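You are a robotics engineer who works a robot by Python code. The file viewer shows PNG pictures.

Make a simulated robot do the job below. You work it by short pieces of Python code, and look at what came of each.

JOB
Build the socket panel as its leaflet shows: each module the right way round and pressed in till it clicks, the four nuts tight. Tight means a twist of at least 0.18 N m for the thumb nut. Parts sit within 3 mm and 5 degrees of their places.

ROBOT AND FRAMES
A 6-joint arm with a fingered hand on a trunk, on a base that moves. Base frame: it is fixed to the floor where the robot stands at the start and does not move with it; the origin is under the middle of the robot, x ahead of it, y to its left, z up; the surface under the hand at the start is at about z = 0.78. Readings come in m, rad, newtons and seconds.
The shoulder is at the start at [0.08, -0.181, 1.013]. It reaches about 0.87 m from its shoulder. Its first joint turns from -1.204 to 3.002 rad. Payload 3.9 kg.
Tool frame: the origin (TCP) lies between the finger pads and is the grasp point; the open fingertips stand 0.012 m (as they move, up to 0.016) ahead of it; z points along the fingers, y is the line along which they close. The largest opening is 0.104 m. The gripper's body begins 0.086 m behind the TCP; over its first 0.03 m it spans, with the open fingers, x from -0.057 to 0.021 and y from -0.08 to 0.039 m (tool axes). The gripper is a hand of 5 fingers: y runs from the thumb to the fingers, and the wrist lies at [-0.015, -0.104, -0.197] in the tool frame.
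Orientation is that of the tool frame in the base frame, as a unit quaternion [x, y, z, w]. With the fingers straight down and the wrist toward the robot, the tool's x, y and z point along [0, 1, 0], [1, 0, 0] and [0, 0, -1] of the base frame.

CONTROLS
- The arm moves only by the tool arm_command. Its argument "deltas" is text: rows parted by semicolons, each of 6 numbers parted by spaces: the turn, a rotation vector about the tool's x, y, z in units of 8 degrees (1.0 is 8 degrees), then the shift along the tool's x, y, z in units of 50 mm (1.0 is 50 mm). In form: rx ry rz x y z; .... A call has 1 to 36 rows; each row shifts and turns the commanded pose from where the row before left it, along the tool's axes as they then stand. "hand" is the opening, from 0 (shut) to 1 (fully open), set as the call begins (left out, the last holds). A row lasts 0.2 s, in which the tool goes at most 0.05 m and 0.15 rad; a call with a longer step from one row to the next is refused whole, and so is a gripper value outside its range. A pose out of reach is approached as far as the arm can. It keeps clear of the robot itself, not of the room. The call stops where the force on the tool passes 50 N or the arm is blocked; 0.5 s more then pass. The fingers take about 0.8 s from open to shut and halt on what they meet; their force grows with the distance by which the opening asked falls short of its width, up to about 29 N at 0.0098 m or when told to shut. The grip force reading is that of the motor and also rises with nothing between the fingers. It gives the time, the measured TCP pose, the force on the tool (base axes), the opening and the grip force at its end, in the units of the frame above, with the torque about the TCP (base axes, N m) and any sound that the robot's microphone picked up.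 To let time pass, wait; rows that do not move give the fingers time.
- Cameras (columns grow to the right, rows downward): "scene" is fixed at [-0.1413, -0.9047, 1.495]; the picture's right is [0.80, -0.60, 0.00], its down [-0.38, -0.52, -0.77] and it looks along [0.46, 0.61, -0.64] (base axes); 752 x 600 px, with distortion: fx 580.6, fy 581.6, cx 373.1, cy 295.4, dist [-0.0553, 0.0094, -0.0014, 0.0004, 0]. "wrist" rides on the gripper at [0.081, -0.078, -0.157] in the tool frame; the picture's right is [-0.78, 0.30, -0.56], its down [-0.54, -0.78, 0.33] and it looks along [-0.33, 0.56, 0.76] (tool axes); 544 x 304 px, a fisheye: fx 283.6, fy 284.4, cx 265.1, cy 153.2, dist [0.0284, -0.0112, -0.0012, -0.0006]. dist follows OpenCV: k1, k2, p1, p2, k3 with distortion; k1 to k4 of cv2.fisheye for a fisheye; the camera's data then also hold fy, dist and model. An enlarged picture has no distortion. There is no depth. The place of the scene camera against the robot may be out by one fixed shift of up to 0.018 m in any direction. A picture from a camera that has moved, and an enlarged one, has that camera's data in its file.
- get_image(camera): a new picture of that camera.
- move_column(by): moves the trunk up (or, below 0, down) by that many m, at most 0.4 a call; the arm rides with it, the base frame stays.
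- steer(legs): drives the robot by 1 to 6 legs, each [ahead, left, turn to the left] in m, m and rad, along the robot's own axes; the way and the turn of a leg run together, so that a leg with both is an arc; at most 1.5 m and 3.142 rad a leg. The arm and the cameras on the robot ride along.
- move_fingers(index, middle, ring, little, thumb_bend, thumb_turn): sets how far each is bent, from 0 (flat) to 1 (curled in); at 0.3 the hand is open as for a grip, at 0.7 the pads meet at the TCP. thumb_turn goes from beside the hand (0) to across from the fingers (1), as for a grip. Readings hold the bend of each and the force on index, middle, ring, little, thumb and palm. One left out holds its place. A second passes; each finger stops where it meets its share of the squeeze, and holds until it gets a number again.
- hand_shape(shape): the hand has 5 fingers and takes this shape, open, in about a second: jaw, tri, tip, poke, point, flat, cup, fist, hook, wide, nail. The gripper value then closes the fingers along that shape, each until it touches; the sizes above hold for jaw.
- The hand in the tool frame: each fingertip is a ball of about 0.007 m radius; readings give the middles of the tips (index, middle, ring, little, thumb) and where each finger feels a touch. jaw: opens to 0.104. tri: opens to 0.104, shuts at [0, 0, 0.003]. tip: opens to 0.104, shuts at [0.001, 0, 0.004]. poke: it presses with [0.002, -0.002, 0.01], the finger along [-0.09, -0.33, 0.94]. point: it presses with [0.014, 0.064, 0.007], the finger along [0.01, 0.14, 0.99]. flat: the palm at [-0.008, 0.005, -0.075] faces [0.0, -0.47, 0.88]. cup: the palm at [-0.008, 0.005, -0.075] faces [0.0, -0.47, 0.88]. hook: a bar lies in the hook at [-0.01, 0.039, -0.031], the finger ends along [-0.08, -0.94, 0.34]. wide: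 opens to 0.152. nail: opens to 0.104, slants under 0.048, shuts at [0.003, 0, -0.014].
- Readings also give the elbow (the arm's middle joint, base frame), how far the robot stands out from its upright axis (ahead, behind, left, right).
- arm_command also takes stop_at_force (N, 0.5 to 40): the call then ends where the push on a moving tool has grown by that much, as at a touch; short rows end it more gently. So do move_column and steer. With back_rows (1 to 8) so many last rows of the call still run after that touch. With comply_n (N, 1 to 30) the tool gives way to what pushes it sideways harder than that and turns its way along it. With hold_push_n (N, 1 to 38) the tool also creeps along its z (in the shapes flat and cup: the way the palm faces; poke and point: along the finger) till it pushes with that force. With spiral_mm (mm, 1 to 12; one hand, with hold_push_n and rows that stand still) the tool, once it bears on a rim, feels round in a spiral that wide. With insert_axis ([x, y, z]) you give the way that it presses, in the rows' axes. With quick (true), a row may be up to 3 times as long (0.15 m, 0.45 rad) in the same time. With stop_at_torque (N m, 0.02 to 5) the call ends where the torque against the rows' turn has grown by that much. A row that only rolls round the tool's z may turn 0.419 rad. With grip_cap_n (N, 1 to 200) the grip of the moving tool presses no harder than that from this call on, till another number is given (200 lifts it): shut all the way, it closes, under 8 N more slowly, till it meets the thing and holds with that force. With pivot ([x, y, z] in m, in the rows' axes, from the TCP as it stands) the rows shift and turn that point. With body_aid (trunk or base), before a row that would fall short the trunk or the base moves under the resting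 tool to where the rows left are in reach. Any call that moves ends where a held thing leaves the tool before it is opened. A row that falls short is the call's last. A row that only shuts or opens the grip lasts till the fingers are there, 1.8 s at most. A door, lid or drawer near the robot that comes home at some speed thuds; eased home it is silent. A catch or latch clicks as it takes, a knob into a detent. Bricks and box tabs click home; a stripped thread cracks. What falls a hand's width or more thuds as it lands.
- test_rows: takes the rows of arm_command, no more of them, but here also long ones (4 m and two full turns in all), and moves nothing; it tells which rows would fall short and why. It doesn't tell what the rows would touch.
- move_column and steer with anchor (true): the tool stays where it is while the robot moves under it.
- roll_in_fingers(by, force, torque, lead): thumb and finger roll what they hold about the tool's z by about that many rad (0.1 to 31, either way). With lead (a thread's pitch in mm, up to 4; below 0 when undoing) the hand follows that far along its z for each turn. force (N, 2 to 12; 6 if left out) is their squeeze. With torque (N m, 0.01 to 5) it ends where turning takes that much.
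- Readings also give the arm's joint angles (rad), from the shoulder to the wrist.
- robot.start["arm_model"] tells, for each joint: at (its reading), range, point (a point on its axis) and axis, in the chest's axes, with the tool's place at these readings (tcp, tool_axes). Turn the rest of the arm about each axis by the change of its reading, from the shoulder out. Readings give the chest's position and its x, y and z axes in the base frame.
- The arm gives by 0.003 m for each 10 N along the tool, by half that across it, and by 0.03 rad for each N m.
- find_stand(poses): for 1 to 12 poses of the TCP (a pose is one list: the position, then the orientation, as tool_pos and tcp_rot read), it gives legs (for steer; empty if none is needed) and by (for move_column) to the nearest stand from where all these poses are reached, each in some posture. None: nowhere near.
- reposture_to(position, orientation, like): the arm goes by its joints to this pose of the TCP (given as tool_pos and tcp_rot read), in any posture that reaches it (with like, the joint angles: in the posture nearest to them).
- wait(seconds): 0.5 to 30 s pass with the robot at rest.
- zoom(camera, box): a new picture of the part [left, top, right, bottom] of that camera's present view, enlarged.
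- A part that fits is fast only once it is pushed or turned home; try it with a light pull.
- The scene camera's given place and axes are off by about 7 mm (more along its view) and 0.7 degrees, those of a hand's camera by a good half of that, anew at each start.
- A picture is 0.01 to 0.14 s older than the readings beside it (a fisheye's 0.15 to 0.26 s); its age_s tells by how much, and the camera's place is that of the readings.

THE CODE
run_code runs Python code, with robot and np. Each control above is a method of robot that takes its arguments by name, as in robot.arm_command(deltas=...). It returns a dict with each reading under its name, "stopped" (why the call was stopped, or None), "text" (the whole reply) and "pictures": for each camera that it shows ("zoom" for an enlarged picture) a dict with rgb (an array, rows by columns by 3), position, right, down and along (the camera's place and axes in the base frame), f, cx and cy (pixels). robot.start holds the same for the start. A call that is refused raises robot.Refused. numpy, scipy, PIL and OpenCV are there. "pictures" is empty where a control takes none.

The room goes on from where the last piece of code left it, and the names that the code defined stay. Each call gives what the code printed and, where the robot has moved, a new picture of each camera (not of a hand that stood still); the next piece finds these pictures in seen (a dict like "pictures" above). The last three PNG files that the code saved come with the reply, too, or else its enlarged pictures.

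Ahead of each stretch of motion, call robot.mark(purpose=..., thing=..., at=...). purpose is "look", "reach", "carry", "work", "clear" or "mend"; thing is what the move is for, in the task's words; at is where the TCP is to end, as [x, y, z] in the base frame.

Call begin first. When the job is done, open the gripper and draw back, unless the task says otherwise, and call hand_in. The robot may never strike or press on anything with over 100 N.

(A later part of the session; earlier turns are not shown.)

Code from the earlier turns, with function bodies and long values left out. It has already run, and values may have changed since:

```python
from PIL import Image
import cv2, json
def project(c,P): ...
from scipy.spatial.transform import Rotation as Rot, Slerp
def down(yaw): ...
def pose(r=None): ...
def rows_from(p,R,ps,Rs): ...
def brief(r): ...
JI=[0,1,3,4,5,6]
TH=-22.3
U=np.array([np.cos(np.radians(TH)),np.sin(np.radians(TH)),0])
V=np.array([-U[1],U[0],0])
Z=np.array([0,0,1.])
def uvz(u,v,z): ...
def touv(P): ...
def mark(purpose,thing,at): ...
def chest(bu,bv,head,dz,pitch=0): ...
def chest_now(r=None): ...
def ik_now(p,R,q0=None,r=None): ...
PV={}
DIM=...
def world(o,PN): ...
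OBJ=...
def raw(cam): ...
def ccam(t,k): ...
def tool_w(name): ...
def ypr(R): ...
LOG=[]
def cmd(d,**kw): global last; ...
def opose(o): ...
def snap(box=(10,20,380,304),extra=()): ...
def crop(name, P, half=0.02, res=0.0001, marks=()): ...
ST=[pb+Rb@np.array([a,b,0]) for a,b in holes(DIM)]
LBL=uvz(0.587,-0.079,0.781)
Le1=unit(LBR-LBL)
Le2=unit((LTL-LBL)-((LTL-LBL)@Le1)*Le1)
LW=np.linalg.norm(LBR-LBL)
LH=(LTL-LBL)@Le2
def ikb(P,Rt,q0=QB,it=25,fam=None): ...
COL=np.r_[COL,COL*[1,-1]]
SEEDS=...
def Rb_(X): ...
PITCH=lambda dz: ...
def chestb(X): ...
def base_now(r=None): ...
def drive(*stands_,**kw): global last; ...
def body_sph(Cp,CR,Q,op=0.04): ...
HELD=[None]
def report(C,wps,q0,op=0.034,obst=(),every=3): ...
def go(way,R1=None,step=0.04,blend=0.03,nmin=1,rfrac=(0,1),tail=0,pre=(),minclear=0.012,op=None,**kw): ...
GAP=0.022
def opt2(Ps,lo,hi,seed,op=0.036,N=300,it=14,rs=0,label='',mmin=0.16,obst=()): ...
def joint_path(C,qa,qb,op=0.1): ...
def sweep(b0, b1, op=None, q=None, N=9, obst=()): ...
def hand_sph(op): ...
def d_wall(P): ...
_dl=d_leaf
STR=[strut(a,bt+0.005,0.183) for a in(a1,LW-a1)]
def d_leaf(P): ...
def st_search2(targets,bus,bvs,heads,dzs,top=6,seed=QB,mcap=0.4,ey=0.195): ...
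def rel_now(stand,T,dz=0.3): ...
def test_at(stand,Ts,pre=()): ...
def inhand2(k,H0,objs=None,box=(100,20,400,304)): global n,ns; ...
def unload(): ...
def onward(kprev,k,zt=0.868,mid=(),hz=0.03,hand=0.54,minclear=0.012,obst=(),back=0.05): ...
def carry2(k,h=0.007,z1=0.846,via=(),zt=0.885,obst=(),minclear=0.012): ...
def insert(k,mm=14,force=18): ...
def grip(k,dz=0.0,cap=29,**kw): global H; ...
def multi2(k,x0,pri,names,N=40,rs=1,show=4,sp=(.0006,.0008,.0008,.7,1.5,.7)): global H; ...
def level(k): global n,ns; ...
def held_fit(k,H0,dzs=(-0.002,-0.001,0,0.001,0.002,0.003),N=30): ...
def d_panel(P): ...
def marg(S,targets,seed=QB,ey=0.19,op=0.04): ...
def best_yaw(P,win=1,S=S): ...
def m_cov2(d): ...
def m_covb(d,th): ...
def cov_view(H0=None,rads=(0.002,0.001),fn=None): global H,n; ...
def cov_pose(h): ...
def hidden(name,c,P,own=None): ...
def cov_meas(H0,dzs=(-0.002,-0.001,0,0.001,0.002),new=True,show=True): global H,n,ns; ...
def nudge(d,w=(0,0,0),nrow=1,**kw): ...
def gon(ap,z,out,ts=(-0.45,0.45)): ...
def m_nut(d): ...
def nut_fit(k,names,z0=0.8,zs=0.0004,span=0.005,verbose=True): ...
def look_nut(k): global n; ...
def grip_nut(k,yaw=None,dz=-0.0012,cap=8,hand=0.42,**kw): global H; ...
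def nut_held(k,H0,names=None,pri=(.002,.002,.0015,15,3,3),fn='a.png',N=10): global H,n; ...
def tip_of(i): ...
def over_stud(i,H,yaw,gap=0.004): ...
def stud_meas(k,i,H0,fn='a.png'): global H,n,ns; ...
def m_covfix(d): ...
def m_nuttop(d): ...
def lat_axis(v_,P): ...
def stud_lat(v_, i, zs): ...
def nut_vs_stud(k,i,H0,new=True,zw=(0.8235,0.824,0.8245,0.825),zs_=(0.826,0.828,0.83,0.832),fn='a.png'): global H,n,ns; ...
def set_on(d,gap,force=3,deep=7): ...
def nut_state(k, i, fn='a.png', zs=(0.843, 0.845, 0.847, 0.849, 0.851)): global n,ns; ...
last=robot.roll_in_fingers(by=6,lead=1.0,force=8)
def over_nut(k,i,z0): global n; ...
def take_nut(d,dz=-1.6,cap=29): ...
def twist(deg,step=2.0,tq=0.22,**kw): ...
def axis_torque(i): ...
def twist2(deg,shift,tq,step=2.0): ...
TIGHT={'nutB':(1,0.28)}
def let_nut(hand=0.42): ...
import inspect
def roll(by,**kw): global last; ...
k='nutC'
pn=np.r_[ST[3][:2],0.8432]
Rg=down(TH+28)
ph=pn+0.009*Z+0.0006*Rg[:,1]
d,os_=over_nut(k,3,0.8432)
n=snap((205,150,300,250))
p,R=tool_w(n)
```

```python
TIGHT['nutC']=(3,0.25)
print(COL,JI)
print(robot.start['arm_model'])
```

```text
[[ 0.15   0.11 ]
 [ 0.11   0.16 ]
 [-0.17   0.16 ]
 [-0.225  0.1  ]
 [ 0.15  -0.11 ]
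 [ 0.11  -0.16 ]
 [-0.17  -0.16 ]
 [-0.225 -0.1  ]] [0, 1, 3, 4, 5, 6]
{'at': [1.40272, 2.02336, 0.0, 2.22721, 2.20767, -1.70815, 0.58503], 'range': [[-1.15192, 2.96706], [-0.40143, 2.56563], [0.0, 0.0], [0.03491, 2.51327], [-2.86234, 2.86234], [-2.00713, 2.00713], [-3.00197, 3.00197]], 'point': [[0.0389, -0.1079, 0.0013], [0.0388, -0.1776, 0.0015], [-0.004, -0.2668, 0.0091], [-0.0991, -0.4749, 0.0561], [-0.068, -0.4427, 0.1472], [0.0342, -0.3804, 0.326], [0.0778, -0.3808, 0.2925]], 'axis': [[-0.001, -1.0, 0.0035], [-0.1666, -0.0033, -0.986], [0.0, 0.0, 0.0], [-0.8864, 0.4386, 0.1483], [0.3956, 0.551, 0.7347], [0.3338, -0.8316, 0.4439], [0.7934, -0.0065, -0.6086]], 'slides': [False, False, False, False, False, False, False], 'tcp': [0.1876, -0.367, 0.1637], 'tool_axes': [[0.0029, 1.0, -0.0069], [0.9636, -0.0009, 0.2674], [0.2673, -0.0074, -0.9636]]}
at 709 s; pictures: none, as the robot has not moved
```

```python
prev=None
for j,r in enumerate(LOG):
    q=r.get('joint angles')
    if q is None: continue
    isG=q[5]>0
    if isG or (prev is not None and prev) or (j+1<len(LOG) and LOG[j+1].get('joint angles',[0]*7)[5]>0):
        p,R=pose(r);print(j,r['time_s'],np.round(base_now(r),3),'cz %.3f'%r['chest position'][2],touv(p).round(3),(ypr(R)-[TH,0,0]).round(0),np.round(q,2)[JI],r['shape'],r['width'],r['stopped'])
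    prev=isG
print(STR);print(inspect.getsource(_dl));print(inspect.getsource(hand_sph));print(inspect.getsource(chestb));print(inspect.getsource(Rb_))
```

```text
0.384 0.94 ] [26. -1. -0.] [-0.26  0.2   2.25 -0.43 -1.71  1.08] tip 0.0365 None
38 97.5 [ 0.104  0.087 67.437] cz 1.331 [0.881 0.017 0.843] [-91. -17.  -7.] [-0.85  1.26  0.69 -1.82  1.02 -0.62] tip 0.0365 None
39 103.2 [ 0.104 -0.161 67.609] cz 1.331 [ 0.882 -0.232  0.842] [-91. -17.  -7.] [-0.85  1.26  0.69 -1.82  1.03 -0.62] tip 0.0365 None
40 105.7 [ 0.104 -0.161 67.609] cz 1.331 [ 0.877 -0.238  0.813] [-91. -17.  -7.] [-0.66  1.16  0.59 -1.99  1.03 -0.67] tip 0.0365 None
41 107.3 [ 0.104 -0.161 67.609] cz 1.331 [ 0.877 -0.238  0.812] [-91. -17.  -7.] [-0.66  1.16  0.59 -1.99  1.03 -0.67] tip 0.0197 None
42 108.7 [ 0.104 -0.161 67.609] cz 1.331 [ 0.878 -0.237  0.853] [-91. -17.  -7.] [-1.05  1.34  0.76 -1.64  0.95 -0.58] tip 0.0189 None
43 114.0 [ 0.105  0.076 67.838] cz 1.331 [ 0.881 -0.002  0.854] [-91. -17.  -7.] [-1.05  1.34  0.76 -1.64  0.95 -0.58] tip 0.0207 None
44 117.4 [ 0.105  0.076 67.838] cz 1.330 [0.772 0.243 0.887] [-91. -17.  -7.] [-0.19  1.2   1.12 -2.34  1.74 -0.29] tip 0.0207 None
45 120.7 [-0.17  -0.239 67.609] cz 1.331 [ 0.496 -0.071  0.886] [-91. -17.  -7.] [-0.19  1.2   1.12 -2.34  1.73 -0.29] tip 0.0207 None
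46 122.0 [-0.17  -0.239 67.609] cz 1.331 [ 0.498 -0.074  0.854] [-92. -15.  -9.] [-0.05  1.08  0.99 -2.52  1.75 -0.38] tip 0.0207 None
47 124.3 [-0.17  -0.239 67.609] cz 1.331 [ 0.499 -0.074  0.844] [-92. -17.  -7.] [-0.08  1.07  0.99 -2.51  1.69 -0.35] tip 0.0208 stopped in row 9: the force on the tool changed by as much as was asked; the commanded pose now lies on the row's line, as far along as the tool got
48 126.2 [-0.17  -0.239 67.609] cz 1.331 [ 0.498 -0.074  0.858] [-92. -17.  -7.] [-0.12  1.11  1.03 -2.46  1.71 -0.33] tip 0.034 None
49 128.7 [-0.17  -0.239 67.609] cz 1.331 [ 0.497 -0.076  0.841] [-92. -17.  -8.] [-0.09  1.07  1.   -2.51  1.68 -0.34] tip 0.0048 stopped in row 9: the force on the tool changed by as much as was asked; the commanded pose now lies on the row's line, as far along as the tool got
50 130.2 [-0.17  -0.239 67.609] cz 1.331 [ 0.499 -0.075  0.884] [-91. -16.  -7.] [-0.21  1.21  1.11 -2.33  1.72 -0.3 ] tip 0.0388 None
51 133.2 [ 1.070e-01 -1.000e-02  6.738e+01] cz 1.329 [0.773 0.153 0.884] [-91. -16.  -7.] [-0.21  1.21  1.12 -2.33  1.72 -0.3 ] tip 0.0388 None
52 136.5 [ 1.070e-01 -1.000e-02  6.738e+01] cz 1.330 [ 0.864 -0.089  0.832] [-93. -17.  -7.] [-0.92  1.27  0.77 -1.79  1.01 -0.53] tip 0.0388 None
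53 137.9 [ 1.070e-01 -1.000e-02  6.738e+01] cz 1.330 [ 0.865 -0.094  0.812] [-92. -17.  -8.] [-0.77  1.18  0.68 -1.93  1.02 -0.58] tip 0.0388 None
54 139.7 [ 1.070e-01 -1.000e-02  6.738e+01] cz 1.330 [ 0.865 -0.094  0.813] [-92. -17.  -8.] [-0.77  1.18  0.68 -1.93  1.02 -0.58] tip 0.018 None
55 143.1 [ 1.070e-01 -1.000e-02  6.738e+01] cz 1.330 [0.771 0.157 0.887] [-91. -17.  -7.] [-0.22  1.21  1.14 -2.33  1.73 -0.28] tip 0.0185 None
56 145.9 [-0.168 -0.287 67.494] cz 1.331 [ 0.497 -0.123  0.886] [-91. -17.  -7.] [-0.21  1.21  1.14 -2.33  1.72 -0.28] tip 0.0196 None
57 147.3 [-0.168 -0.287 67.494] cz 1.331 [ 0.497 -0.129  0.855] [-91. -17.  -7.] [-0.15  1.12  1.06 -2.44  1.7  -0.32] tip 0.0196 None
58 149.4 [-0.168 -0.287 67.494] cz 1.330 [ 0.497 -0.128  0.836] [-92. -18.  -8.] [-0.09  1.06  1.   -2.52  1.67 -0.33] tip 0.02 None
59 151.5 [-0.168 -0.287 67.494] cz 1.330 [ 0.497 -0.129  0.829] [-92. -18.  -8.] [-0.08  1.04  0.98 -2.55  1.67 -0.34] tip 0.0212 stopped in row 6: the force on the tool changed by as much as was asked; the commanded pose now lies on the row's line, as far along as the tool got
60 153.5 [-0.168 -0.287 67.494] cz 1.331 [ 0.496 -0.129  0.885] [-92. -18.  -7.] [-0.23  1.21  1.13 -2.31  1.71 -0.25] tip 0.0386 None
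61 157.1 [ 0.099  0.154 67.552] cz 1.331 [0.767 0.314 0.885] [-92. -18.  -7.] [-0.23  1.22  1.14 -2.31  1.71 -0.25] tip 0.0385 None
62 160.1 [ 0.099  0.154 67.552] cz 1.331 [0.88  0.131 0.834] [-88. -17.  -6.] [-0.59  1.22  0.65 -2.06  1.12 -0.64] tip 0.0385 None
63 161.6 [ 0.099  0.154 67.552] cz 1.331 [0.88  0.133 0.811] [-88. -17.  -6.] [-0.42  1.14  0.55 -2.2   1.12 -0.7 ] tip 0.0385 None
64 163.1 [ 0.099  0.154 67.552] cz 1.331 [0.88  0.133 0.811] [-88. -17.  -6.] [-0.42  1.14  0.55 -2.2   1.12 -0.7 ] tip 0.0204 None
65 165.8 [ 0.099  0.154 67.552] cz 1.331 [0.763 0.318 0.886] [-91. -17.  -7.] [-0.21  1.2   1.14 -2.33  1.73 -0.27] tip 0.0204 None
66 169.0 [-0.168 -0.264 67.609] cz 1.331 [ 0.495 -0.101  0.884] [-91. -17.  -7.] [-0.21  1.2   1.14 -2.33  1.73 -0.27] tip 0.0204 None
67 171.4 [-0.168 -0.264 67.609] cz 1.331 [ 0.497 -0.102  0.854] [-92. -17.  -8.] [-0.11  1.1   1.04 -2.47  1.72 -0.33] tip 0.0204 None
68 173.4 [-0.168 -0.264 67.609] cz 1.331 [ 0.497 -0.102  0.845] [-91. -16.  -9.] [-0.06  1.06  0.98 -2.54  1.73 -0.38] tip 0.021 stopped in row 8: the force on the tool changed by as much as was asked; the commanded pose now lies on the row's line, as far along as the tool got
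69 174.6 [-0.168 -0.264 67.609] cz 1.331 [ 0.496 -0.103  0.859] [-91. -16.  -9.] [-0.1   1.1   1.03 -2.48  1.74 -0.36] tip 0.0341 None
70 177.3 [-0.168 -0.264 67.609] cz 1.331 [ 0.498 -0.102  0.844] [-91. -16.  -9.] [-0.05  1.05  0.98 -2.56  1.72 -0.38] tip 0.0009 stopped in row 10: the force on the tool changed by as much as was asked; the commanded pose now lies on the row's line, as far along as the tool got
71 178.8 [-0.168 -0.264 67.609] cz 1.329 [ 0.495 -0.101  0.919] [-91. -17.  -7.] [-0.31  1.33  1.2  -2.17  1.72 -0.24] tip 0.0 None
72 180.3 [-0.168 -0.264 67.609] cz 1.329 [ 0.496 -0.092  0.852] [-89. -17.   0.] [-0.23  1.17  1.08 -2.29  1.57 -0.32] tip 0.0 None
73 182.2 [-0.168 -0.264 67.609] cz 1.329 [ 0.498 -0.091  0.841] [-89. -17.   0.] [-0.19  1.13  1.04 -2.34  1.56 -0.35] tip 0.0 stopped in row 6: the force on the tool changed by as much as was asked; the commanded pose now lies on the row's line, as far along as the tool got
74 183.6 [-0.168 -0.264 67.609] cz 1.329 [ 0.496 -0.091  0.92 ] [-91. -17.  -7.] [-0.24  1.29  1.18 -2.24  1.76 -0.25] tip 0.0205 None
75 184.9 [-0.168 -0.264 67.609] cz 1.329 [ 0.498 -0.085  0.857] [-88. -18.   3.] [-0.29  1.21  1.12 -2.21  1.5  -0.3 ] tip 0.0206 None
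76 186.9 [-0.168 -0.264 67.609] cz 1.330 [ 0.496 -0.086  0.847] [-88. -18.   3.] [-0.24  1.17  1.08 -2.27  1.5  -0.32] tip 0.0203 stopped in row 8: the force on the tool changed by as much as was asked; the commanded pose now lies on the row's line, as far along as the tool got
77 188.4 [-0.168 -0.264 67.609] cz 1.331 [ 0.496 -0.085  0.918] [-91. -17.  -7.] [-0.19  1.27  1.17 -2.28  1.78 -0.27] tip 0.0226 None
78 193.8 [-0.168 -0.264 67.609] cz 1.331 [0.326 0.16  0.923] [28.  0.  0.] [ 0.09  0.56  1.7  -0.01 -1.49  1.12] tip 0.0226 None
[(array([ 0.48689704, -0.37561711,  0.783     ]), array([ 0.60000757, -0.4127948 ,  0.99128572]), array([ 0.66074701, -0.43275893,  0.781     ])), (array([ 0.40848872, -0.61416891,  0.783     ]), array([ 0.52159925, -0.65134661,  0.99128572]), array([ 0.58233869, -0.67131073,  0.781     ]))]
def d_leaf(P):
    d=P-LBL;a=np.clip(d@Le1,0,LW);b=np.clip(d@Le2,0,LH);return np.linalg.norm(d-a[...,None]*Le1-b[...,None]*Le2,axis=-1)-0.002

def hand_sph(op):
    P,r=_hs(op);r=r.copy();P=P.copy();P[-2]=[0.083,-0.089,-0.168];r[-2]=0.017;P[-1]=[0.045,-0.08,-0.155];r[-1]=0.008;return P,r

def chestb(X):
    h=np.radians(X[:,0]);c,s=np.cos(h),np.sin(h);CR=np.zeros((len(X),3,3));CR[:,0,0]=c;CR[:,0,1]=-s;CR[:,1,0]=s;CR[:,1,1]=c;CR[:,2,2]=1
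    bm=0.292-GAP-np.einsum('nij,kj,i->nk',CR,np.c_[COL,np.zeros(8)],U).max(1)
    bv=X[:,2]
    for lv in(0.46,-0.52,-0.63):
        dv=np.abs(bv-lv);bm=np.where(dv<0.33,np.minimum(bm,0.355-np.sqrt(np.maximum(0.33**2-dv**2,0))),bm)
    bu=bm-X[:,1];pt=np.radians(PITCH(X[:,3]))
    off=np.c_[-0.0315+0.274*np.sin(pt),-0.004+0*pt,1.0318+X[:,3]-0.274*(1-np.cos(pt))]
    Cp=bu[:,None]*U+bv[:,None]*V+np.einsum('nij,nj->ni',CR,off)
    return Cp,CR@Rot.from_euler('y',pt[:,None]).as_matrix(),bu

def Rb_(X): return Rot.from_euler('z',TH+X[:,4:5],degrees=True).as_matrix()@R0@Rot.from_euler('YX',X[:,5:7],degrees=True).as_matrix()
at 709 s; pictures: none, as the robot has not moved
```

```python
for j in range(31,39):
    r=LOG[j];p,R=pose(r);print(j,r['time_s'],np.round(base_now(r),3),'cz %.3f'%r['chest position'][2],touv(p).round(3),(ypr(R)-[TH,0,0]).round(0),np.round(r['joint angles'],2)[JI],r['shape'],r['width'],r['stopped'])
pD=opose(OBJ['nutD'])[1];print(touv(pD),GAP)
Ps=[pD-0.002*Z,pD+0.02*Z]
for lab,lo,hi in [('vert',[50,0,-0.45,0.15,-110,-0.01,-0.01],[95,0.08,0.0,0.31,-30,0.01,0.01]),('tilt8',[50,0,-0.45,0.15,-110,-8,-8],[95,0.08,0.0,0.31,-30,8,8]),('tilt18',[50,0,-0.45,0.15,-110,-18,-18],[95,0.08,0.0,0.31,-30,18,18])]:
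    X,Q=opt2(Ps,lo,hi,SEEDS['G'],op=0.04,label=lab)
```

```text
31 74.2 [ 0.053 -0.071 41.941] cz 1.331 [0.81  0.031 0.813] [-7.  0. -0.] [ 0.33  0.6   0.87 -0.02 -0.95  1.13] tri 0.0347 None
32 77.9 [ 0.053 -0.071 41.941] cz 1.331 [0.502 0.041 0.865] [-1. -0.  0.] [-0.32  0.16  2.05 -0.46 -1.48  1.19] tri 0.0343 None
33 80.2 [ 0.053 -0.071 41.941] cz 1.331 [0.502 0.041 0.831] [ 0. -1. -0.] [-0.33  0.13  1.94 -0.5  -1.35  1.23] tri 0.0343 None
34 81.9 [ 0.053 -0.071 41.941] cz 1.331 [0.502 0.041 0.83 ] [ 0. -1. -0.] [-0.33  0.14  1.94 -0.49 -1.36  1.23] tri 0.034 stopped in row 6: the force on the tool changed by as much as was asked; the commanded pose now lies on the row's line, as far along as the tool got
35 83.2 [ 0.053 -0.071 41.941] cz 1.331 [0.5   0.041 0.895] [ 0. -1. -1.] [-0.31  0.16  2.14 -0.46 -1.55  1.14] tri 0.0581 None
36 85.7 [ 0.053 -0.071 41.941] cz 1.331 [0.501 0.04  0.941] [ 0. -1. -1.] [-0.26  0.2   2.26 -0.43 -1.71  1.08] tip 0.0359 None
37 87.9 [ 0.104  0.087 67.437] cz 1.331 [0.462 0.384 0.94 ] [26. -1. -0.] [-0.26  0.2   2.25 -0.43 -1.71  1.08] tip 0.0365 None
38 97.5 [ 0.104  0.087 67.437] cz 1.331 [0.881 0.017 0.843] [-91. -17.  -7.] [-0.85  1.26  0.69 -1.82  1.02 -0.62] tip 0.0365 None
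[ 0.86906307 -0.31660612  0.80008952] 0.022
vert sc 0.020 head 67.8 bu 0.110 bv -0.255 dz 0.276 ori [-63.6  -0.    0. ]
      q [-0.77  1.2   0.62 -1.81  0.94 -1.26] m 0.27 [0.02  0.018 0.019]
      q [-0.99  1.3   0.72 -1.61  0.89 -1.21] m 0.16 [0.02  0.018 0.041]
tilt8 sc 0.024 head 67.6 bu 0.110 bv -0.274 dz 0.273 ori [-51.6  -6.8   2.7]
      q [-0.71  1.21  0.59 -1.79  0.95 -1.55] m 0.26 [0.024 0.022 0.017]
      q [-0.94  1.31  0.69 -1.59  0.9  -1.5 ] m 0.16 [0.024 0.022 0.039]
tilt18 sc 0.024 head 67.7 bu 0.110 bv -0.258 dz 0.272 ori [-51.4  -8.    1.6]
      q [-0.74  1.21  0.59 -1.79  0.94 -1.56] m 0.26 [0.024 0.022 0.018]
      q [-0.97  1.3   0.69 -1.58  0.89 -1.51] m 0.17 [0.026 0.022 0.04 ]
at 709 s; pictures: none, as the robot has not moved
```

```python
for j in (38,39,40,42,52,53):
    r=LOG[j];C=chest_now(r);S,rr=body_sph(C[0][None],C[1][None],np.array(r['joint angles'])[None],r['width'])
    dl=(d_leaf(S)-rr)[0];dw=(d_wall(S)-rr)[0];print(j,'leaf %.3f'%dl.min(),dl.argmin(),touv(S[0,dl.argmin()]).round(3),'wall %.3f'%dw.min(),dw.argmin(),len(rr))
for lab,lo,hi in [('vert dz.3',[62,0,-0.45,0.2995,-110,-0.01,-0.01],[72,0.08,0.0,0.3,-30,0.01,0.01]),('tilt dz.3',[62,0,-0.45,0.2995,-110,-6,-6],[72,0.08,0.0,0.3,-30,6,6]),('vert dz.285',[62,0,-0.45,0.2845,-110,-0.01,-0.01],[72,0.08,0.0,0.285,-30,0.01,0.01])]:
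    X,Q=opt2(Ps,lo,hi,SEEDS['G'],op=0.04,label=lab)
C=chest(0.11,-0.255,67.8,0.276,PITCH(0.276))
for y in(-50,-57,-63.6,-71,-78):
  for zz in (-0.002,0.02):
    Q,m,_=ikb((C[1].T@(pD+zz*Z-C[0]))[None],(C[1].T@down(TH+y))[None],SEEDS['G']);S,rr=body_sph(C[0][None],C[1][None],Q,0.04)
    dl=(d_leaf(S)-rr)[0];dw=(d_wall(S)-rr)[0];print(y,zz,Q[0,JI].round(2),m.round(2),'leaf',np.sort(dl)[:3].round(3),np.argsort(dl)[:3],touv(S[0,dl.argmin()]).round(3),'wall',np.sort(dw)[:2].round(3),np.argsort(dw)[:2])
print(np.c_[hand_sph(0.04)[0],hand_sph(0.04)[1]].round(3))
```

```text
38 leaf 0.132 15 [0.811 0.014 0.923] wall 0.018 25 47
39 leaf 0.018 39 [ 0.796 -0.122  1.02 ] wall 0.015 25 47
40 leaf 0.022 33 [ 0.776 -0.186  1.086] wall 0.019 25 47
42 leaf 0.009 39 [ 0.793 -0.131  1.032] wall 0.019 25 47
52 leaf 0.045 14 [ 0.797 -0.113  0.893] wall 0.033 25 47
53 leaf 0.033 33 [ 0.77  -0.039  1.087] wall 0.033 25 47
vert dz.3 sc 0.015 head 67.7 bu 0.110 bv -0.223 dz 0.300 ori [-59.9   0.    0. ]
      q [-0.72  1.12  0.54 -1.88  0.86 -1.36] m 0.24 [0.015 0.025 0.019]
      q [-0.91  1.2   0.66 -1.74  0.84 -1.3 ] m 0.24 [0.015 0.025 0.041]
tilt dz.3 sc 0.020 head 67.7 bu 0.110 bv -0.261 dz 0.300 ori [-50.6  -3.7   6. ]
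      q [-0.65  1.13  0.49 -1.78  0.85 -1.66] m 0.19 [0.02  0.023 0.015]
      q [-0.85  1.21  0.61 -1.63  0.82 -1.59] m 0.26 [0.02  0.023 0.037]
vert dz.285 sc 0.019 head 67.7 bu 0.110 bv -0.230 dz 0.285 ori [-62.7  -0.    0. ]
      q [-0.78  1.17  0.59 -1.81  0.9  -1.3 ] m 0.29 [0.019 0.02  0.019]
      q [-0.99  1.26  0.7  -1.63  0.85 -1.25] m 0.16 [0.019 0.02  0.041]
-50 -0.002 [-0.99  1.26  0.77 -1.75  0.74 -1.29] [0.17] leaf [0.013 0.018 0.019] [39 34 38] [ 0.782 -0.241  0.988] wall [0.031 0.032] [20  3]
-50 0.02 [-1.15  1.45  0.88 -1.34  0.56 -1.28] [-0.09] leaf [-0.001  0.01   0.026] [39 38 37] [ 0.782 -0.169  1.025] wall [0.033 0.034] [20  3]
-57 -0.002 [-0.88  1.23  0.71 -1.77  0.85 -1.27] [0.24] leaf [0.02  0.021 0.022] [34 33 39] [ 0.799 -0.278  1.069] wall [0.031 0.033] [25 20]
-57 0.02 [-1.13  1.34  0.8  -1.55  0.77 -1.23] [0.02] leaf [0.011 0.018 0.03 ] [39 38 37] [ 0.791 -0.232  1.01 ] wall [0.031 0.033] [25 20]
-63.6 -0.002 [-0.77  1.21  0.63 -1.81  0.95 -1.26] [0.26] leaf [0.021 0.024 0.025] [33 34 32] [ 0.785 -0.28   1.082] wall [0.018 0.035] [25 20]
-63.6 0.02 [-0.99  1.3   0.73 -1.61  0.89 -1.21] [0.16] leaf [0.02  0.027 0.038] [39 38 37] [ 0.801 -0.223  1.01 ] wall [0.018 0.035] [25 20]
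-71 -0.002 [-0.63  1.18  0.52 -1.86  1.05 -1.25] [0.22] leaf [0.02  0.02  0.027] [32 33 34] [ 0.768 -0.281  1.091] wall [0.003 0.038] [25 20]
-71 0.02 [-0.84  1.26  0.63 -1.68  1.02 -1.19] [0.21] leaf [0.031 0.038 0.042] [39 38 34] [ 0.814 -0.216  1.01 ] wall [0.003 0.038] [25 20]
-78 -0.002 [-0.46  1.15  0.38 -1.94  1.13 -1.25] [0.08] leaf [0.015 0.02  0.024] [32 33 31] [ 0.77  -0.276  1.085] wall [-0.01   0.034] [25 26]
-78 0.02 [-0.68  1.22  0.52 -1.76  1.13 -1.19] [0.22] leaf [0.04  0.041 0.043] [33 32 39] [ 0.797 -0.273  1.097] wall [-0.01   0.034] [25 26]
[[ 0.     0.027  0.004  0.008]
 [ 0.    -0.027  0.003  0.008]
 [ 0.     0.041 -0.01   0.009]
 [ 0.     0.041 -0.04   0.01 ]
 [ 0.    -0.035 -0.02   0.01 ]
 [ 0.    -0.039 -0.045  0.012]
 [ 0.    -0.048 -0.07   0.014]
 [ 0.    -0.045 -0.09   0.016]
 [-0.012  0.041 -0.01   0.009]
 [-0.012  0.041 -0.04   0.01 ]
 [-0.03   0.03  -0.04   0.011]
 [-0.046  0.02  -0.045  0.011]
 [-0.03   0.    -0.04   0.011]
 [-0.042 -0.003 -0.048  0.011]
 [-0.042  0.025 -0.075  0.017]
 [-0.042  0.003 -0.095  0.017]
 [-0.042 -0.022 -0.112  0.017]
 [-0.018  0.025 -0.075  0.017]
 [-0.018  0.003 -0.095  0.017]
 [-0.018 -0.022 -0.112  0.017]
 [ 0.006  0.025 -0.075  0.017]
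 [ 0.006  0.003 -0.095  0.017]
 [ 0.006 -0.022 -0.112  0.017]
 [-0.015 -0.05  -0.125  0.034]
 [-0.015 -0.071 -0.153  0.038]
 [ 0.083 -0.089 -0.168  0.017]
 [ 0.045 -0.08  -0.155  0.008]]
at 709 s; pictures: none, as the robot has not moved
```

```python
RD=down(TH-62.5);SD=(0.108,-0.25,67.6);DZD=0.278
rel=touv(pD)[:2]-np.array(SD[:2]);print('rel',rel)
p,R=pose()
for lift,back in[(0.08,0.0),(0.08,0.08)]:
  pl=p+lift*Z-back*U;qB,mB,_=ik_now(pl,R,last['joint angles']);print('qB',qB[JI].round(2),mB)
  for bv0 in(0.06,):
    S0=(0.105,bv0,67.6);sweep(base_now(),S0,q=qB,op=0.044)
    C=chest(*S0,0.3,PITCH(0.3))
    for nm,pe in[('entry',uvz(0.866,bv0+rel[1],0.842)),('mid',uvz(0.82,bv0+0.04,0.87)),('carry',uvz(0.772,bv0+0.163,0.885))]:
        Q,m,_=ikb((C[1].T@(pe-C[0]))[None],(C[1].T@RD)[None],SEEDS['G']);print(nm,Q[0,JI].round(2),m.round(2));joint_path(C,qB,Q[0],op=0.044)
r=LOG[37];print('earlier');joint_path(chest_now(r),np.array(r['joint angles']),np.array(LOG[38]['joint angles']),op=0.04)
```

```text
rel [ 0.76106307 -0.06660612]
qB [ 0.37  0.3   1.53  0.31 -1.25 -0.01] 0.7037027506012845
   sweep: leaf 0.100 wall 0.298 column 0.029 [] tool [[0.436, -0.166, 0.921], [0.578, 0.223, 0.921], [0.443, 0.615, 0.921]]
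entry [-0.97  1.29  0.71 -1.65  0.9  -1.23] [0.18]
[[0.45, 0.61, 0.92], [0.54, 0.58, 0.89], [0.62, 0.54, 0.87], [0.69, 0.5, 0.86], [0.74, 0.47, 0.87], [0.77, 0.44, 0.87], [0.79, 0.42, 0.87], [0.79, 0.38, 0.85], [0.79, 0.34, 0.82], [0.8, 0.27, 0.8], [0.81, 0.18, 0.79], [0.84, 0.09, 0.8], [0.87, -0.01, 0.84]]
leaf 0.083 wall 0.025 table -0.025
mid [-1.15  1.52  0.98 -1.29  0.86 -0.96] [-0.08]
[[0.45, 0.61, 0.92], [0.54, 0.57, 0.89], [0.62, 0.53, 0.87], [0.69, 0.49, 0.87], [0.74, 0.46, 0.89], [0.77, 0.44, 0.9], [0.79, 0.42, 0.9], [0.79, 0.4, 0.89], [0.78, 0.37, 0.88], [0.78, 0.33, 0.85], [0.78, 0.27, 0.84], [0.78, 0.2, 0.83], [0.8, 0.13, 0.85]]
leaf 0.124 wall 0.065 table 0.021
carry [-0.31  1.28  1.09 -2.21  1.56 -0.87] [0.19]
[[0.45, 0.61, 0.92], [0.54, 0.61, 0.94], [0.62, 0.61, 0.97], [0.66, 0.61, 1.02], [0.67, 0.62, 1.06], [0.66, 0.62, 1.07], [0.64, 0.62, 1.06], [0.61, 0.6, 1.03], [0.6, 0.56, 0.97], [0.61, 0.5, 0.91], [0.65, 0.41, 0.87], [0.71, 0.32, 0.86], [0.77, 0.22, 0.88]]
leaf 0.180 wall 0.121 table 0.053
qB [ 0.11  0.36  1.86  0.32 -1.31  0.11] 0.6484427681958147
   sweep: leaf 0.151 wall 0.359 column 0.029 [] tool [[0.356, -0.166, 0.921], [0.515, 0.173, 0.921], [0.426, 0.537, 0.921]]
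entry [-0.97  1.29  0.71 -1.65  0.9  -1.23] [0.18]
[[0.43, 0.53, 0.92], [0.51, 0.51, 0.89], [0.59, 0.49, 0.88], [0.65, 0.47, 0.88], [0.7, 0.45, 0.88], [0.73, 0.43, 0.88], [0.74, 0.41, 0.87], [0.75, 0.38, 0.85], [0.76, 0.33, 0.82], [0.77, 0.27, 0.79], [0.8, 0.18, 0.78], [0.83, 0.09, 0.8], [0.87, -0.01, 0.84]]
leaf 0.084 wall 0.025 table -0.029
mid [-1.15  1.52  0.98 -1.29  0.86 -0.96] [-0.08]
[[0.43, 0.53, 0.92], [0.51, 0.51, 0.9], [0.59, 0.49, 0.88], [0.65, 0.46, 0.88], [0.69, 0.44, 0.89], [0.72, 0.43, 0.9], [0.73, 0.42, 0.9], [0.74, 0.4, 0.88], [0.74, 0.37, 0.86], [0.74, 0.32, 0.84], [0.75, 0.26, 0.83], [0.77, 0.19, 0.83], [0.8, 0.13, 0.85]]
leaf 0.126 wall 0.065 table 0.013
carry [-0.31  1.28  1.09 -2.21  1.56 -0.87] [0.19]
[[0.43, 0.53, 0.92], [0.51, 0.55, 0.94], [0.58, 0.57, 0.98], [0.61, 0.58, 1.02], [0.62, 0.59, 1.06], [0.61, 0.6, 1.07], [0.59, 0.6, 1.06], [0.57, 0.58, 1.02], [0.56, 0.55, 0.96], [0.59, 0.49, 0.9], [0.64, 0.41, 0.86], [0.7, 0.32, 0.85], [0.77, 0.22, 0.88]]
leaf 0.175 wall 0.121 table 0.050
earlier
[[0.46, 0.38, 0.94], [0.51, 0.39, 0.93], [0.56, 0.41, 0.93], [0.59, 0.42, 0.92], [0.62, 0.42, 0.91], [0.63, 0.43, 0.88], [0.65, 0.41, 0.85], [0.67, 0.39, 0.81], [0.7, 0.34, 0.78], [0.73, 0.27, 0.76], [0.78, 0.19, 0.76], [0.83, 0.1, 0.79], [0.88, 0.02, 0.85]]
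leaf 0.106 wall 0.020 table -0.063
at 709 s; pictures: none, as the robot has not moved
```

```python
w=raw('wrist');r=LOG[186];p_,R_=pose(r);p0,R0_=pose()
M=R_@R0_.T;c=ccam(w,'w');c=dict(c,position=p_+M@(np.array(c['position'])-p0),right=M@c['right'],down=M@c['down'],along=M@c['along'])
for lu,lv in[(0.345,-0.52),(0.345,-0.63),(0.33,-0.53),(0.37,-0.5)]:
    print((lu,lv),project(c,[uvz(lu,lv,z_) for z_ in(0,0.3,0.6,0.74)]).round(0).tolist())
cs=ccam(raw('scene'),'s')
for lu,lv in[(0.345,-0.52),(0.345,-0.63),(0.345,0.46)]:
    print('scene',(lu,lv),project(cs,[uvz(lu,lv,z_) for z_ in(0,0.3,0.6,0.74)]).round(0).tolist())
z1=robot.zoom(camera='scene',box=[240,300,440,600])
```

```text
(0.345, -0.52) [[127.0, 243.0], [142.0, 237.0], [179.0, 220.0], [222.0, 200.0]]
(0.345, -0.63) [[156.0, 258.0], [183.0, 256.0], [244.0, 251.0], [305.0, 243.0]]
(0.33, -0.53) [[128.0, 249.0], [143.0, 244.0], [181.0, 233.0], [225.0, 219.0]]
(0.37, -0.5) [[125.0, 234.0], [139.0, 223.0], [173.0, 198.0], [213.0, 169.0]]
scene (0.345, -0.52) [[391.0, 693.0], [393.0, 645.0], [396.0, 574.0], [397.0, 528.0]]
scene (0.345, -0.63) [[404.0, 751.0], [409.0, 711.0], [417.0, 650.0], [422.0, 610.0]]
scene (0.345, 0.46) [[315.0, 374.0], [308.0, 308.0], [300.0, 226.0], [295.0, 181.0]]
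at 709 s; pictures: 2735_zoom.png
```

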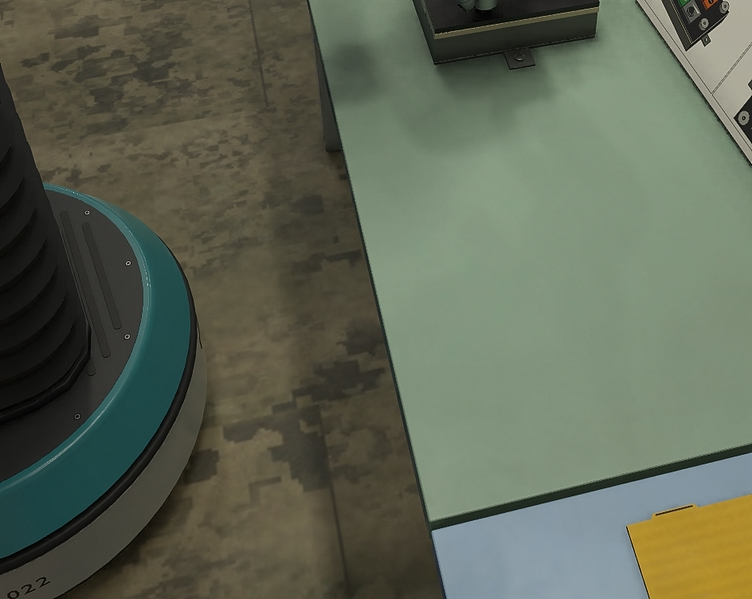

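```python
for bv in(-0.215,-0.23,-0.245):
  for y in(-60,-62.5):
    C=chest(0.108,bv,67.6,0.28,PITCH(0.28));o=[]
    for zz in (-0.002,0.01,0.02):
        Q,m,_=ikb((C[1].T@(pD+zz*Z-C[0]))[None],(C[1].T@down(TH+y))[None],SEEDS['G']);S,rr=body_sph(C[0][None],C[1][None],Q,0.044)
        o.append([m[0],(d_leaf(S)-rr).min(),(d_wall(S)-rr).min()])
    print(bv,y,np.round(o,3).tolist())
RD=down(TH-62);bvD=-0.23;bv0=0.03
C=chest(0.108,bv0,67.6,0.3,PITCH(0.3));ve=pD@V-bvD+bv0
wps=[(uvz(0.772,bv0+0.163,0.885),down(TH-66)),(uvz(0.85,bv0+0.07,0.845),RD),(uvz(0.868,ve,0.84),RD)]
Qs=report(C,wps,SEEDS['G'],op=0.044,every=2)
print('ST2 in G')
for S_ in[(-0.146,-0.331,67.6),(-0.146,-0.25,67.6),(-0.146,-0.15,67.6),(-0.2,-0.25,67.6),(-0.2,-0.15,67.6),(-0.1,-0.25,67.6),(-0.1,-0.33,67.6),(-0.2,-0.33,67.6)]:
    C=chest(*S_,0.28,PITCH(0.28));o=[]
    for y,zz in[(-30,0.025),(-30,0.006),(-45,0.025),(-45,0.006),(-60,0.006),(-80,0.006)]:
        Q,m,_=ikb((C[1].T@(tip_of(2)+zz*Z-C[0]))[None],(C[1].T@down(TH+y))[None],np.array([-0.3,1.2,0,1.1,-2.2,1.5,-1.0]));S,rr=body_sph(C[0][None],C[1][None],Q,0.044)
        o.append((round(m[0],2),round((d_leaf(S)-rr).min(),3)))
    print(S_,np.array(o).tolist())
```

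```text
-0.215 -60 [[0.266, 0.019, 0.025], [0.152, 0.02, 0.025], [0.045, 0.015, 0.025]]
-0.215 -62.5 [[0.295, 0.019, 0.02], [0.193, 0.024, 0.02], [0.089, 0.019, 0.02]]
-0.23 -60 [[0.279, 0.019, 0.025], [0.19, 0.02, 0.025], [0.083, 0.015, 0.025]]
-0.23 -62.5 [[0.287, 0.019, 0.02], [0.232, 0.024, 0.02], [0.128, 0.019, 0.02]]
-0.245 -60 [[0.273, 0.019, 0.025], [0.224, 0.02, 0.025], [0.129, 0.015, 0.025]]
-0.245 -62.5 [[0.282, 0.018, 0.02], [0.235, 0.024, 0.02], [0.176, 0.019, 0.02]]
[0.772 0.193 0.885] [-0.27  1.26  1.07 -2.22  1.6  -0.84] m 0.21 [0.173 0.114 0.106]
[0.794 0.166 0.874] [-0.36  1.28  1.   -2.17  1.49 -0.9 ] m 0.19 [0.168 0.093 0.095]
[0.817 0.14  0.862] [-0.4   1.27  0.92 -2.14  1.39 -0.98] m 0.20 [0.158 0.073 0.083]
[0.839 0.113 0.851] [-0.41  1.25  0.81 -2.14  1.3  -1.07] m 0.22 [0.143 0.053 0.072]
[0.852 0.08  0.844] [-0.51  1.25  0.76 -2.07  1.21 -1.13] m 0.22 [0.133 0.041 0.065]
[0.857 0.041 0.843] [-0.71  1.29  0.77 -1.9   1.09 -1.13] m 0.18 [0.127 0.036 0.064]
[0.861 0.002 0.842] [-0.88  1.31  0.76 -1.75  0.97 -1.16] m 0.16 [0.111 0.031 0.063]
[ 0.866 -0.037  0.841] [-1.    1.29  0.74 -1.65  0.88 -1.21] m 0.15 [0.087 0.026 0.062]
[ 0.868 -0.057  0.84 ] [-1.04  1.28  0.72 -1.6   0.84 -1.25] m 0.11 [0.075 0.024 0.061]
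min margin 0.11 min clear [0.075 0.024 0.061] max step 0.11
ST2 in G
(-0.146, -0.331, 67.6) [[-0.25, 0.085], [-0.0, 0.055], [0.03, 0.071], [0.15, 0.062], [0.25, 0.07], [0.32, 0.078]]
(-0.146, -0.25, 67.6) [[-0.18, 0.028], [-0.32, 0.012], [-0.18, 0.078], [-0.22, 0.062], [-0.12, 0.093], [0.12, 0.078]]
(-0.146, -0.15, 67.6) [[-0.29, 0.077], [-0.35, 0.081], [-0.26, 0.007], [-0.14, 0.043], [-0.22, 0.043], [-0.03, 0.071]]
(-0.2, -0.25, 67.6) [[-0.19, 0.04], [-0.19, 0.048], [-0.17, 0.065], [-0.07, 0.072], [0.11, 0.07], [0.25, 0.078]]
(-0.2, -0.15, 67.6) [[-0.11, 0.052], [-0.29, 0.004], [-0.16, 0.053], [-0.17, 0.058], [-0.19, 0.05], [0.05, 0.078]]
(-0.1, -0.25, 67.6) [[-0.4, -0.006], [-0.36, 0.035], [-0.24, 0.087], [-0.17, 0.088], [-0.18, 0.094], [-0.09, 0.082]]
(-0.1, -0.33, 67.6) [[-0.29, 0.095], [-0.04, 0.06], [-0.03, 0.075], [0.1, 0.062], [0.21, 0.07], [0.3, 0.078]]
(-0.2, -0.33, 67.6) [[-0.01, 0.065], [0.13, 0.055], [0.16, 0.071], [0.23, 0.062], [0.31, 0.07], [0.14, 0.078]]
at 709 s; pictures: none, as the robot has not moved
```

```python
def margG(S,targets,seed=np.array([-0.3,1.2,0,1.1,-2.2,1.5,-1.0]),op=0.044):
    Ps=[];Rs=[];Cs=[];CRs=[]
    for s in S:
        Cp,CR=chest(*s,PITCH(s[3]))
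        for p,R in targets: Ps.append(CR.T@(p-Cp));Rs.append(CR.T@R);Cs.append(Cp);CRs.append(CR)
    Q,m,pts=ikb(np.array(Ps),np.array(Rs),seed)
    Sp,r=body_sph(np.array(Cs),np.array(CRs),Q,op);cl=(d_leaf(Sp)-r).min(1)
    return m.reshape(len(S),-1),cl.reshape(len(S),-1),Q.reshape(len(S),-1,7)
S=[(a,b,c,0.28) for a in np.arange(-0.3,0.0,0.03) for b in np.arange(-0.5,-0.15,0.03) for c in (67.6,80,90,100)]
for y0 in(-20,-35,-45,-62):
    T=[(tip_of(2)+0.04*Z,down(TH+y0)),(tip_of(2)+0.006*Z,down(TH+y0)),(tip_of(2)+0.006*Z,down(TH+y0-40)),(tip_of(2)+0.04*Z,down(TH+y0-40))]
    m,cl,Q=margG(S,T);Sa=np.array(S);sc=np.minimum(m.min(1),0.25)-0.15*np.hypot(Sa[:,0]-0.1,Sa[:,1])-0.0005*(Sa[:,2]-67)
    print('yaw',y0)
    for i in np.argsort(-sc)[:4]: print('  ',Sa[i].round(3),m[i].round(2),cl[i].min().round(3),Q[i,1,JI].round(2))
```

```text
yaw -20
   [-0.09 -0.44 67.6   0.28] [0.24 0.24 0.13 0.13] 0.052 [-0.16  1.11  1.38 -2.63  1.46 -1.28]
   [-0.15 -0.41 67.6   0.28] [0.12 0.26 0.16 0.25] 0.052 [-0.25  1.21  1.21 -2.5   1.27 -1.35]
   [-6.00e-02 -4.10e-01  6.76e+01  2.80e-01] [0.1  0.27 0.17 0.13] 0.052 [-0.34  1.2   1.54 -2.54  1.46 -1.11]
   [-0.12 -0.41 67.6   0.28] [0.09 0.25 0.22 0.22] 0.052 [-0.3   1.22  1.33 -2.5   1.32 -1.25]
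yaw -35
   [-0.12 -0.41 67.6   0.28] [0.23 0.3  0.18 0.13] 0.057 [-0.13  1.13  1.23 -2.56  1.51 -1.17]
   [-0.09 -0.5  80.    0.28] [0.14 0.27 0.25 0.18] 0.057 [-0.23  1.2   1.13 -2.4   1.48 -1.05]
   [-6.0e-02 -5.0e-01  8.0e+01  2.8e-01] [0.14 0.28 0.19 0.14] 0.057 [-0.25  1.19  1.23 -2.4   1.54 -0.97]
   [-0.15 -0.38 67.6   0.28] [0.12 0.26 0.24 0.22] 0.057 [-0.25  1.21  1.18 -2.44  1.38 -1.18]
yaw -45
   [-0.15 -0.38 67.6   0.28] [0.2  0.32 0.18 0.17] 0.062 [-0.13  1.15  1.09 -2.49  1.5  -1.12]
   [-0.12 -0.38 67.6   0.28] [0.18 0.3  0.19 0.13] 0.062 [-0.2   1.17  1.22 -2.45  1.55 -1.02]
   [-0.09 -0.5  80.    0.28] [0.21 0.32 0.16 0.14] 0.062 [-0.11  1.15  1.03 -2.44  1.58 -1.  ]
   [-0.18 -0.35 67.6   0.28] [0.12 0.26 0.14 0.25] 0.062 [-0.22  1.21  1.02 -2.39  1.39 -1.16]
yaw -62
   [-3.00e-02 -3.50e-01  6.76e+01  2.80e-01] [0.15 0.27 0.14 0.14] 0.065 [-0.32  1.17  1.45 -2.29  1.73 -0.57]
   [-6.00e-02 -3.50e-01  6.76e+01  2.80e-01] [0.14 0.29 0.14 0.13] 0.065 [-0.3   1.18  1.36 -2.29  1.69 -0.65]
   [-0.09 -0.35 67.6   0.28] [0.15 0.29 0.15 0.11] 0.065 [-0.26  1.18  1.25 -2.3   1.65 -0.74]
   [-0.12 -0.35 67.6   0.28] [0.17 0.3  0.17 0.12] 0.065 [-0.2   1.17  1.13 -2.34  1.62 -0.85]
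at 709 s; pictures: none, as the robot has not moved
```

```python
p,R=pose();mark('clear','thumb nut',p+0.08*Z)
cmd('; '.join('0 0 0 %.5f %.5f %.5f'%tuple(R.T@Z*r/0.05) for r in (0,0.001,0.008,0.02,0.03,0.021)),hand=0.42,grip_cap_n=8)
S0=(0.106,0.03,67.6);sweep(base_now(),S0)
C=chest(*S0,0.3,PITCH(0.3));pe=uvz(0.772,0.193,0.885);Q,m,_=ikb((C[1].T@(pe-C[0]))[None],(C[1].T@down(TH-66))[None],SEEDS['G']);joint_path(C,np.array(last['joint angles']),Q[0],op=0.044)
nut_state(k,3,zs=(0.843,))
```

```text
t 711.7 stop None pos [ 0.3413 -0.3188  0.9213] yaw/pitch/roll [-10.87  -0.35   0.29] F [0.0, 0.4, -0.1] T [0.0, -0.03, -0.03] w 0.0446 ff [0.0, 0.0, 0.0, 0.1, 0.0, 0.0] {}
   sweep: leaf 0.104 wall 0.306 column 0.028 [] tool [[0.434, -0.164, 0.924], [0.57, 0.209, 0.924], [0.441, 0.583, 0.924]]
[[0.45, 0.58, 0.93], [0.54, 0.59, 0.94], [0.61, 0.59, 0.98], [0.66, 0.59, 1.02], [0.67, 0.59, 1.06], [0.66, 0.6, 1.08], [0.63, 0.59, 1.07], [0.61, 0.58, 1.03], [0.6, 0.54, 0.97], [0.61, 0.47, 0.91], [0.65, 0.39, 0.87], [0.71, 0.29, 0.86], [0.77, 0.19, 0.89]]
leaf 0.159 wall 0.114 table 0.052
  nut [ 0.4369 -0.1668  0.8434 22.276 ] score 39 gap to cover 0.3 tool - nut [-0.4  1.4 76.6]
at 712 s; pictures: scene, wrist, a.png
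```

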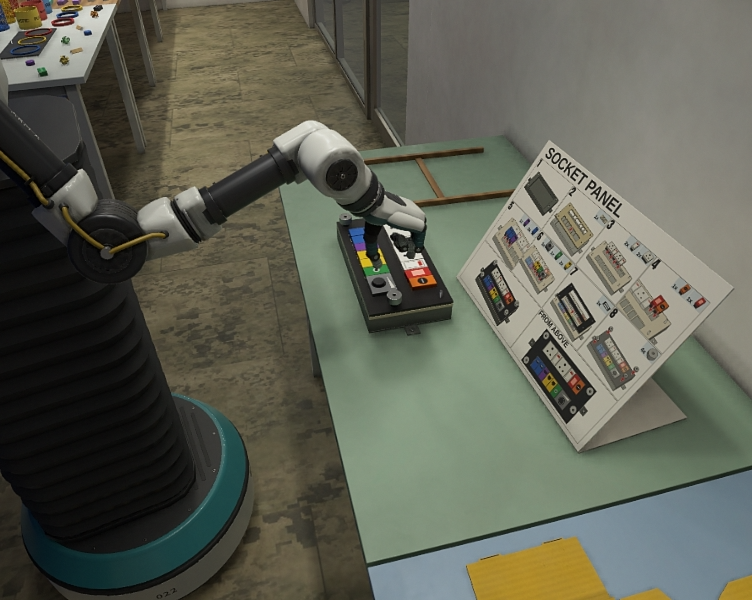

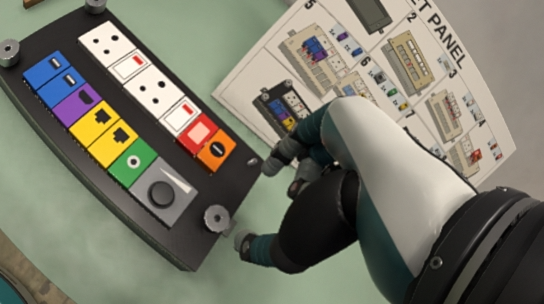

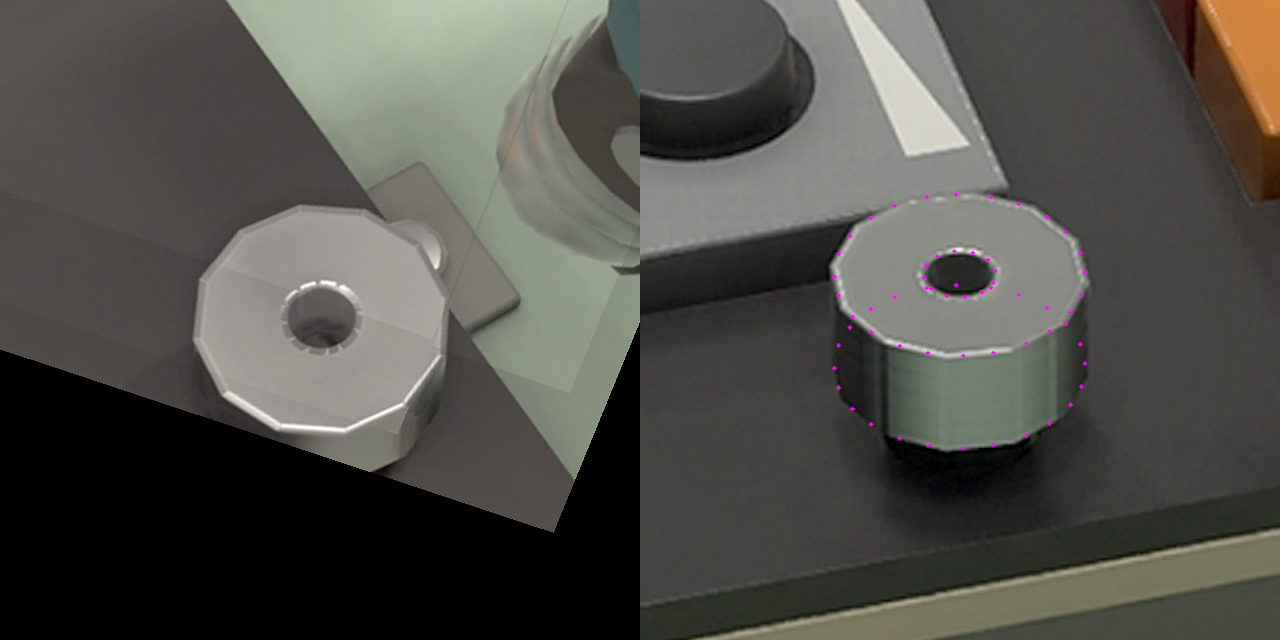

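```python
k='nutD';mark('reach','thumb nut',pD)
drive(S0)
assert last['stopped'] is None
b=base_now();C=chest_now();pe=uvz(0.772,b[1]+0.163,0.885);Re=down(TH-66)
Q,m,_=ikb((C[1].T@(pe-C[0]))[None],(C[1].T@Re)[None],SEEDS['G']);print(Q[0].round(2),m);joint_path(C,np.array(last['joint angles']),Q[0],op=0.044)
last=robot.reposture_to(position=[float(x) for x in pe],orientation=[float(x) for x in Rot.from_matrix(Re).as_quat()],like=[float(x) for x in Q[0]]);LOG.append(last);brief(last)
print(last['joint angles'],touv(pose()[0]).round(3),last['chest position'])
```

```text
t 715.3 stop None pos [0.6309 0.3782 0.921 ] yaw/pitch/roll [67.63  0.18  0.27] F [-0.1, -0.7, 0.0] T [-0.02, -0.03, 0.01] w 0.0446 ff [0.1, 0.0, 0.0, 0.1, 0.0, 0.1] {}
   base [1.0500e-01 3.6000e-02 6.8297e+01] tool uvz [0.44  0.589 0.921]
[-0.34  1.29  0.    1.08 -2.15  1.57 -0.82] [0.17559103]
[[0.44, 0.59, 0.92], [0.53, 0.59, 0.94], [0.61, 0.59, 0.97], [0.65, 0.59, 1.01], [0.67, 0.6, 1.05], [0.66, 0.6, 1.06], [0.63, 0.6, 1.05], [0.61, 0.58, 1.02], [0.6, 0.54, 0.96], [0.62, 0.47, 0.9], [0.65, 0.39, 0.86], [0.71, 0.29, 0.85], [0.77, 0.2, 0.88]]
leaf 0.164 wall 0.114 table 0.049
t 720.3 stop None pos [ 0.7894 -0.1088  0.8849] yaw/pitch/roll [-88.4    0.11  -0.  ] F [0.9, -0.7, -0.1] T [0.01, 0.02, 0.02] w 0.0446 ff [0.0, 0.1, 0.1, 0.1, 0.0, 0.0] {}
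[-0.358, 1.314, 0.0, 1.096, -2.126, 1.567, -0.803] [0.772 0.199 0.885] [0.1069, -0.0409, 1.331]
at 720 s; pictures: scene, wrist
```

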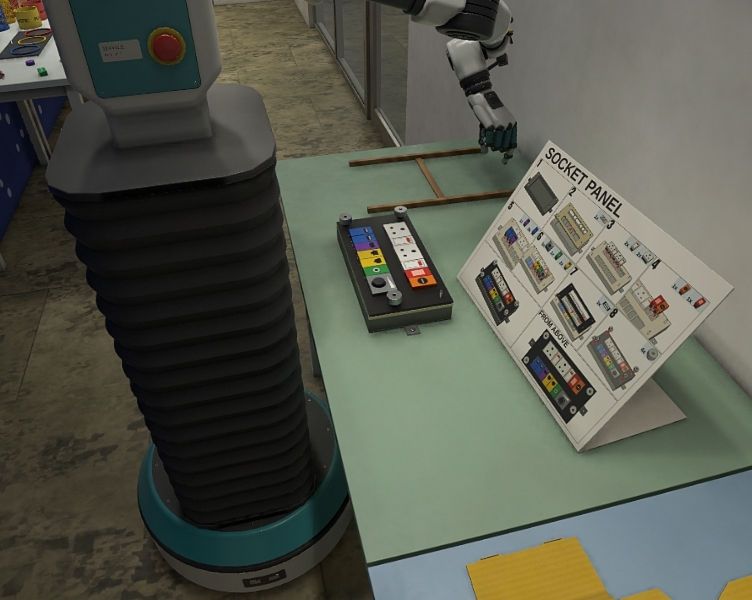

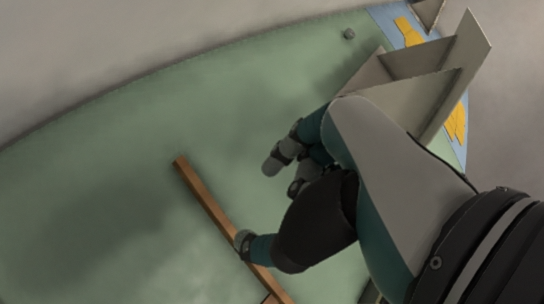

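```python
n=snap((300,0,520,190))
o=OBJ[k].copy();HELD[0]=None;PV[n]=np.zeros(6)
im1=crop(n,pD-0.008*Z,0.04,0.0002,world(OBJ[k],m_nut(DIM))[0])
t=np.linspace(0,1,12)[:,None];c4=[LBL,LBL+LW*Le1,LBL+LW*Le1+LH*Le2,LBL+LH*Le2]
M=np.vstack([c4[i]*(1-t)+c4[(i+1)%4]*t for i in range(4)]+[s[1]*(1-t)+s[2]*t for s in STR])
w=raw('wrist');c=ccam(w,'w');im=cv2.resize(np.array(w['rgb']),None,fx=3,fy=3,interpolation=cv2.INTER_CUBIC)
W=np.array([uvz(0.940+0.007*v_,v_,0.78) for v_ in np.arange(-0.55,0.4,0.04)])
for x,y in project(c,np.r_[M,W]): cv2.circle(im,(int(x*3+1),int(y*3+1)),2,(255,0,255),-1)
Image.fromarray(im[:700,600:]).save('b.png');Image.fromarray(im1).resize((800,800)).save('a.png')
```

```text
at 720 s; pictures: b.png, a.png
```

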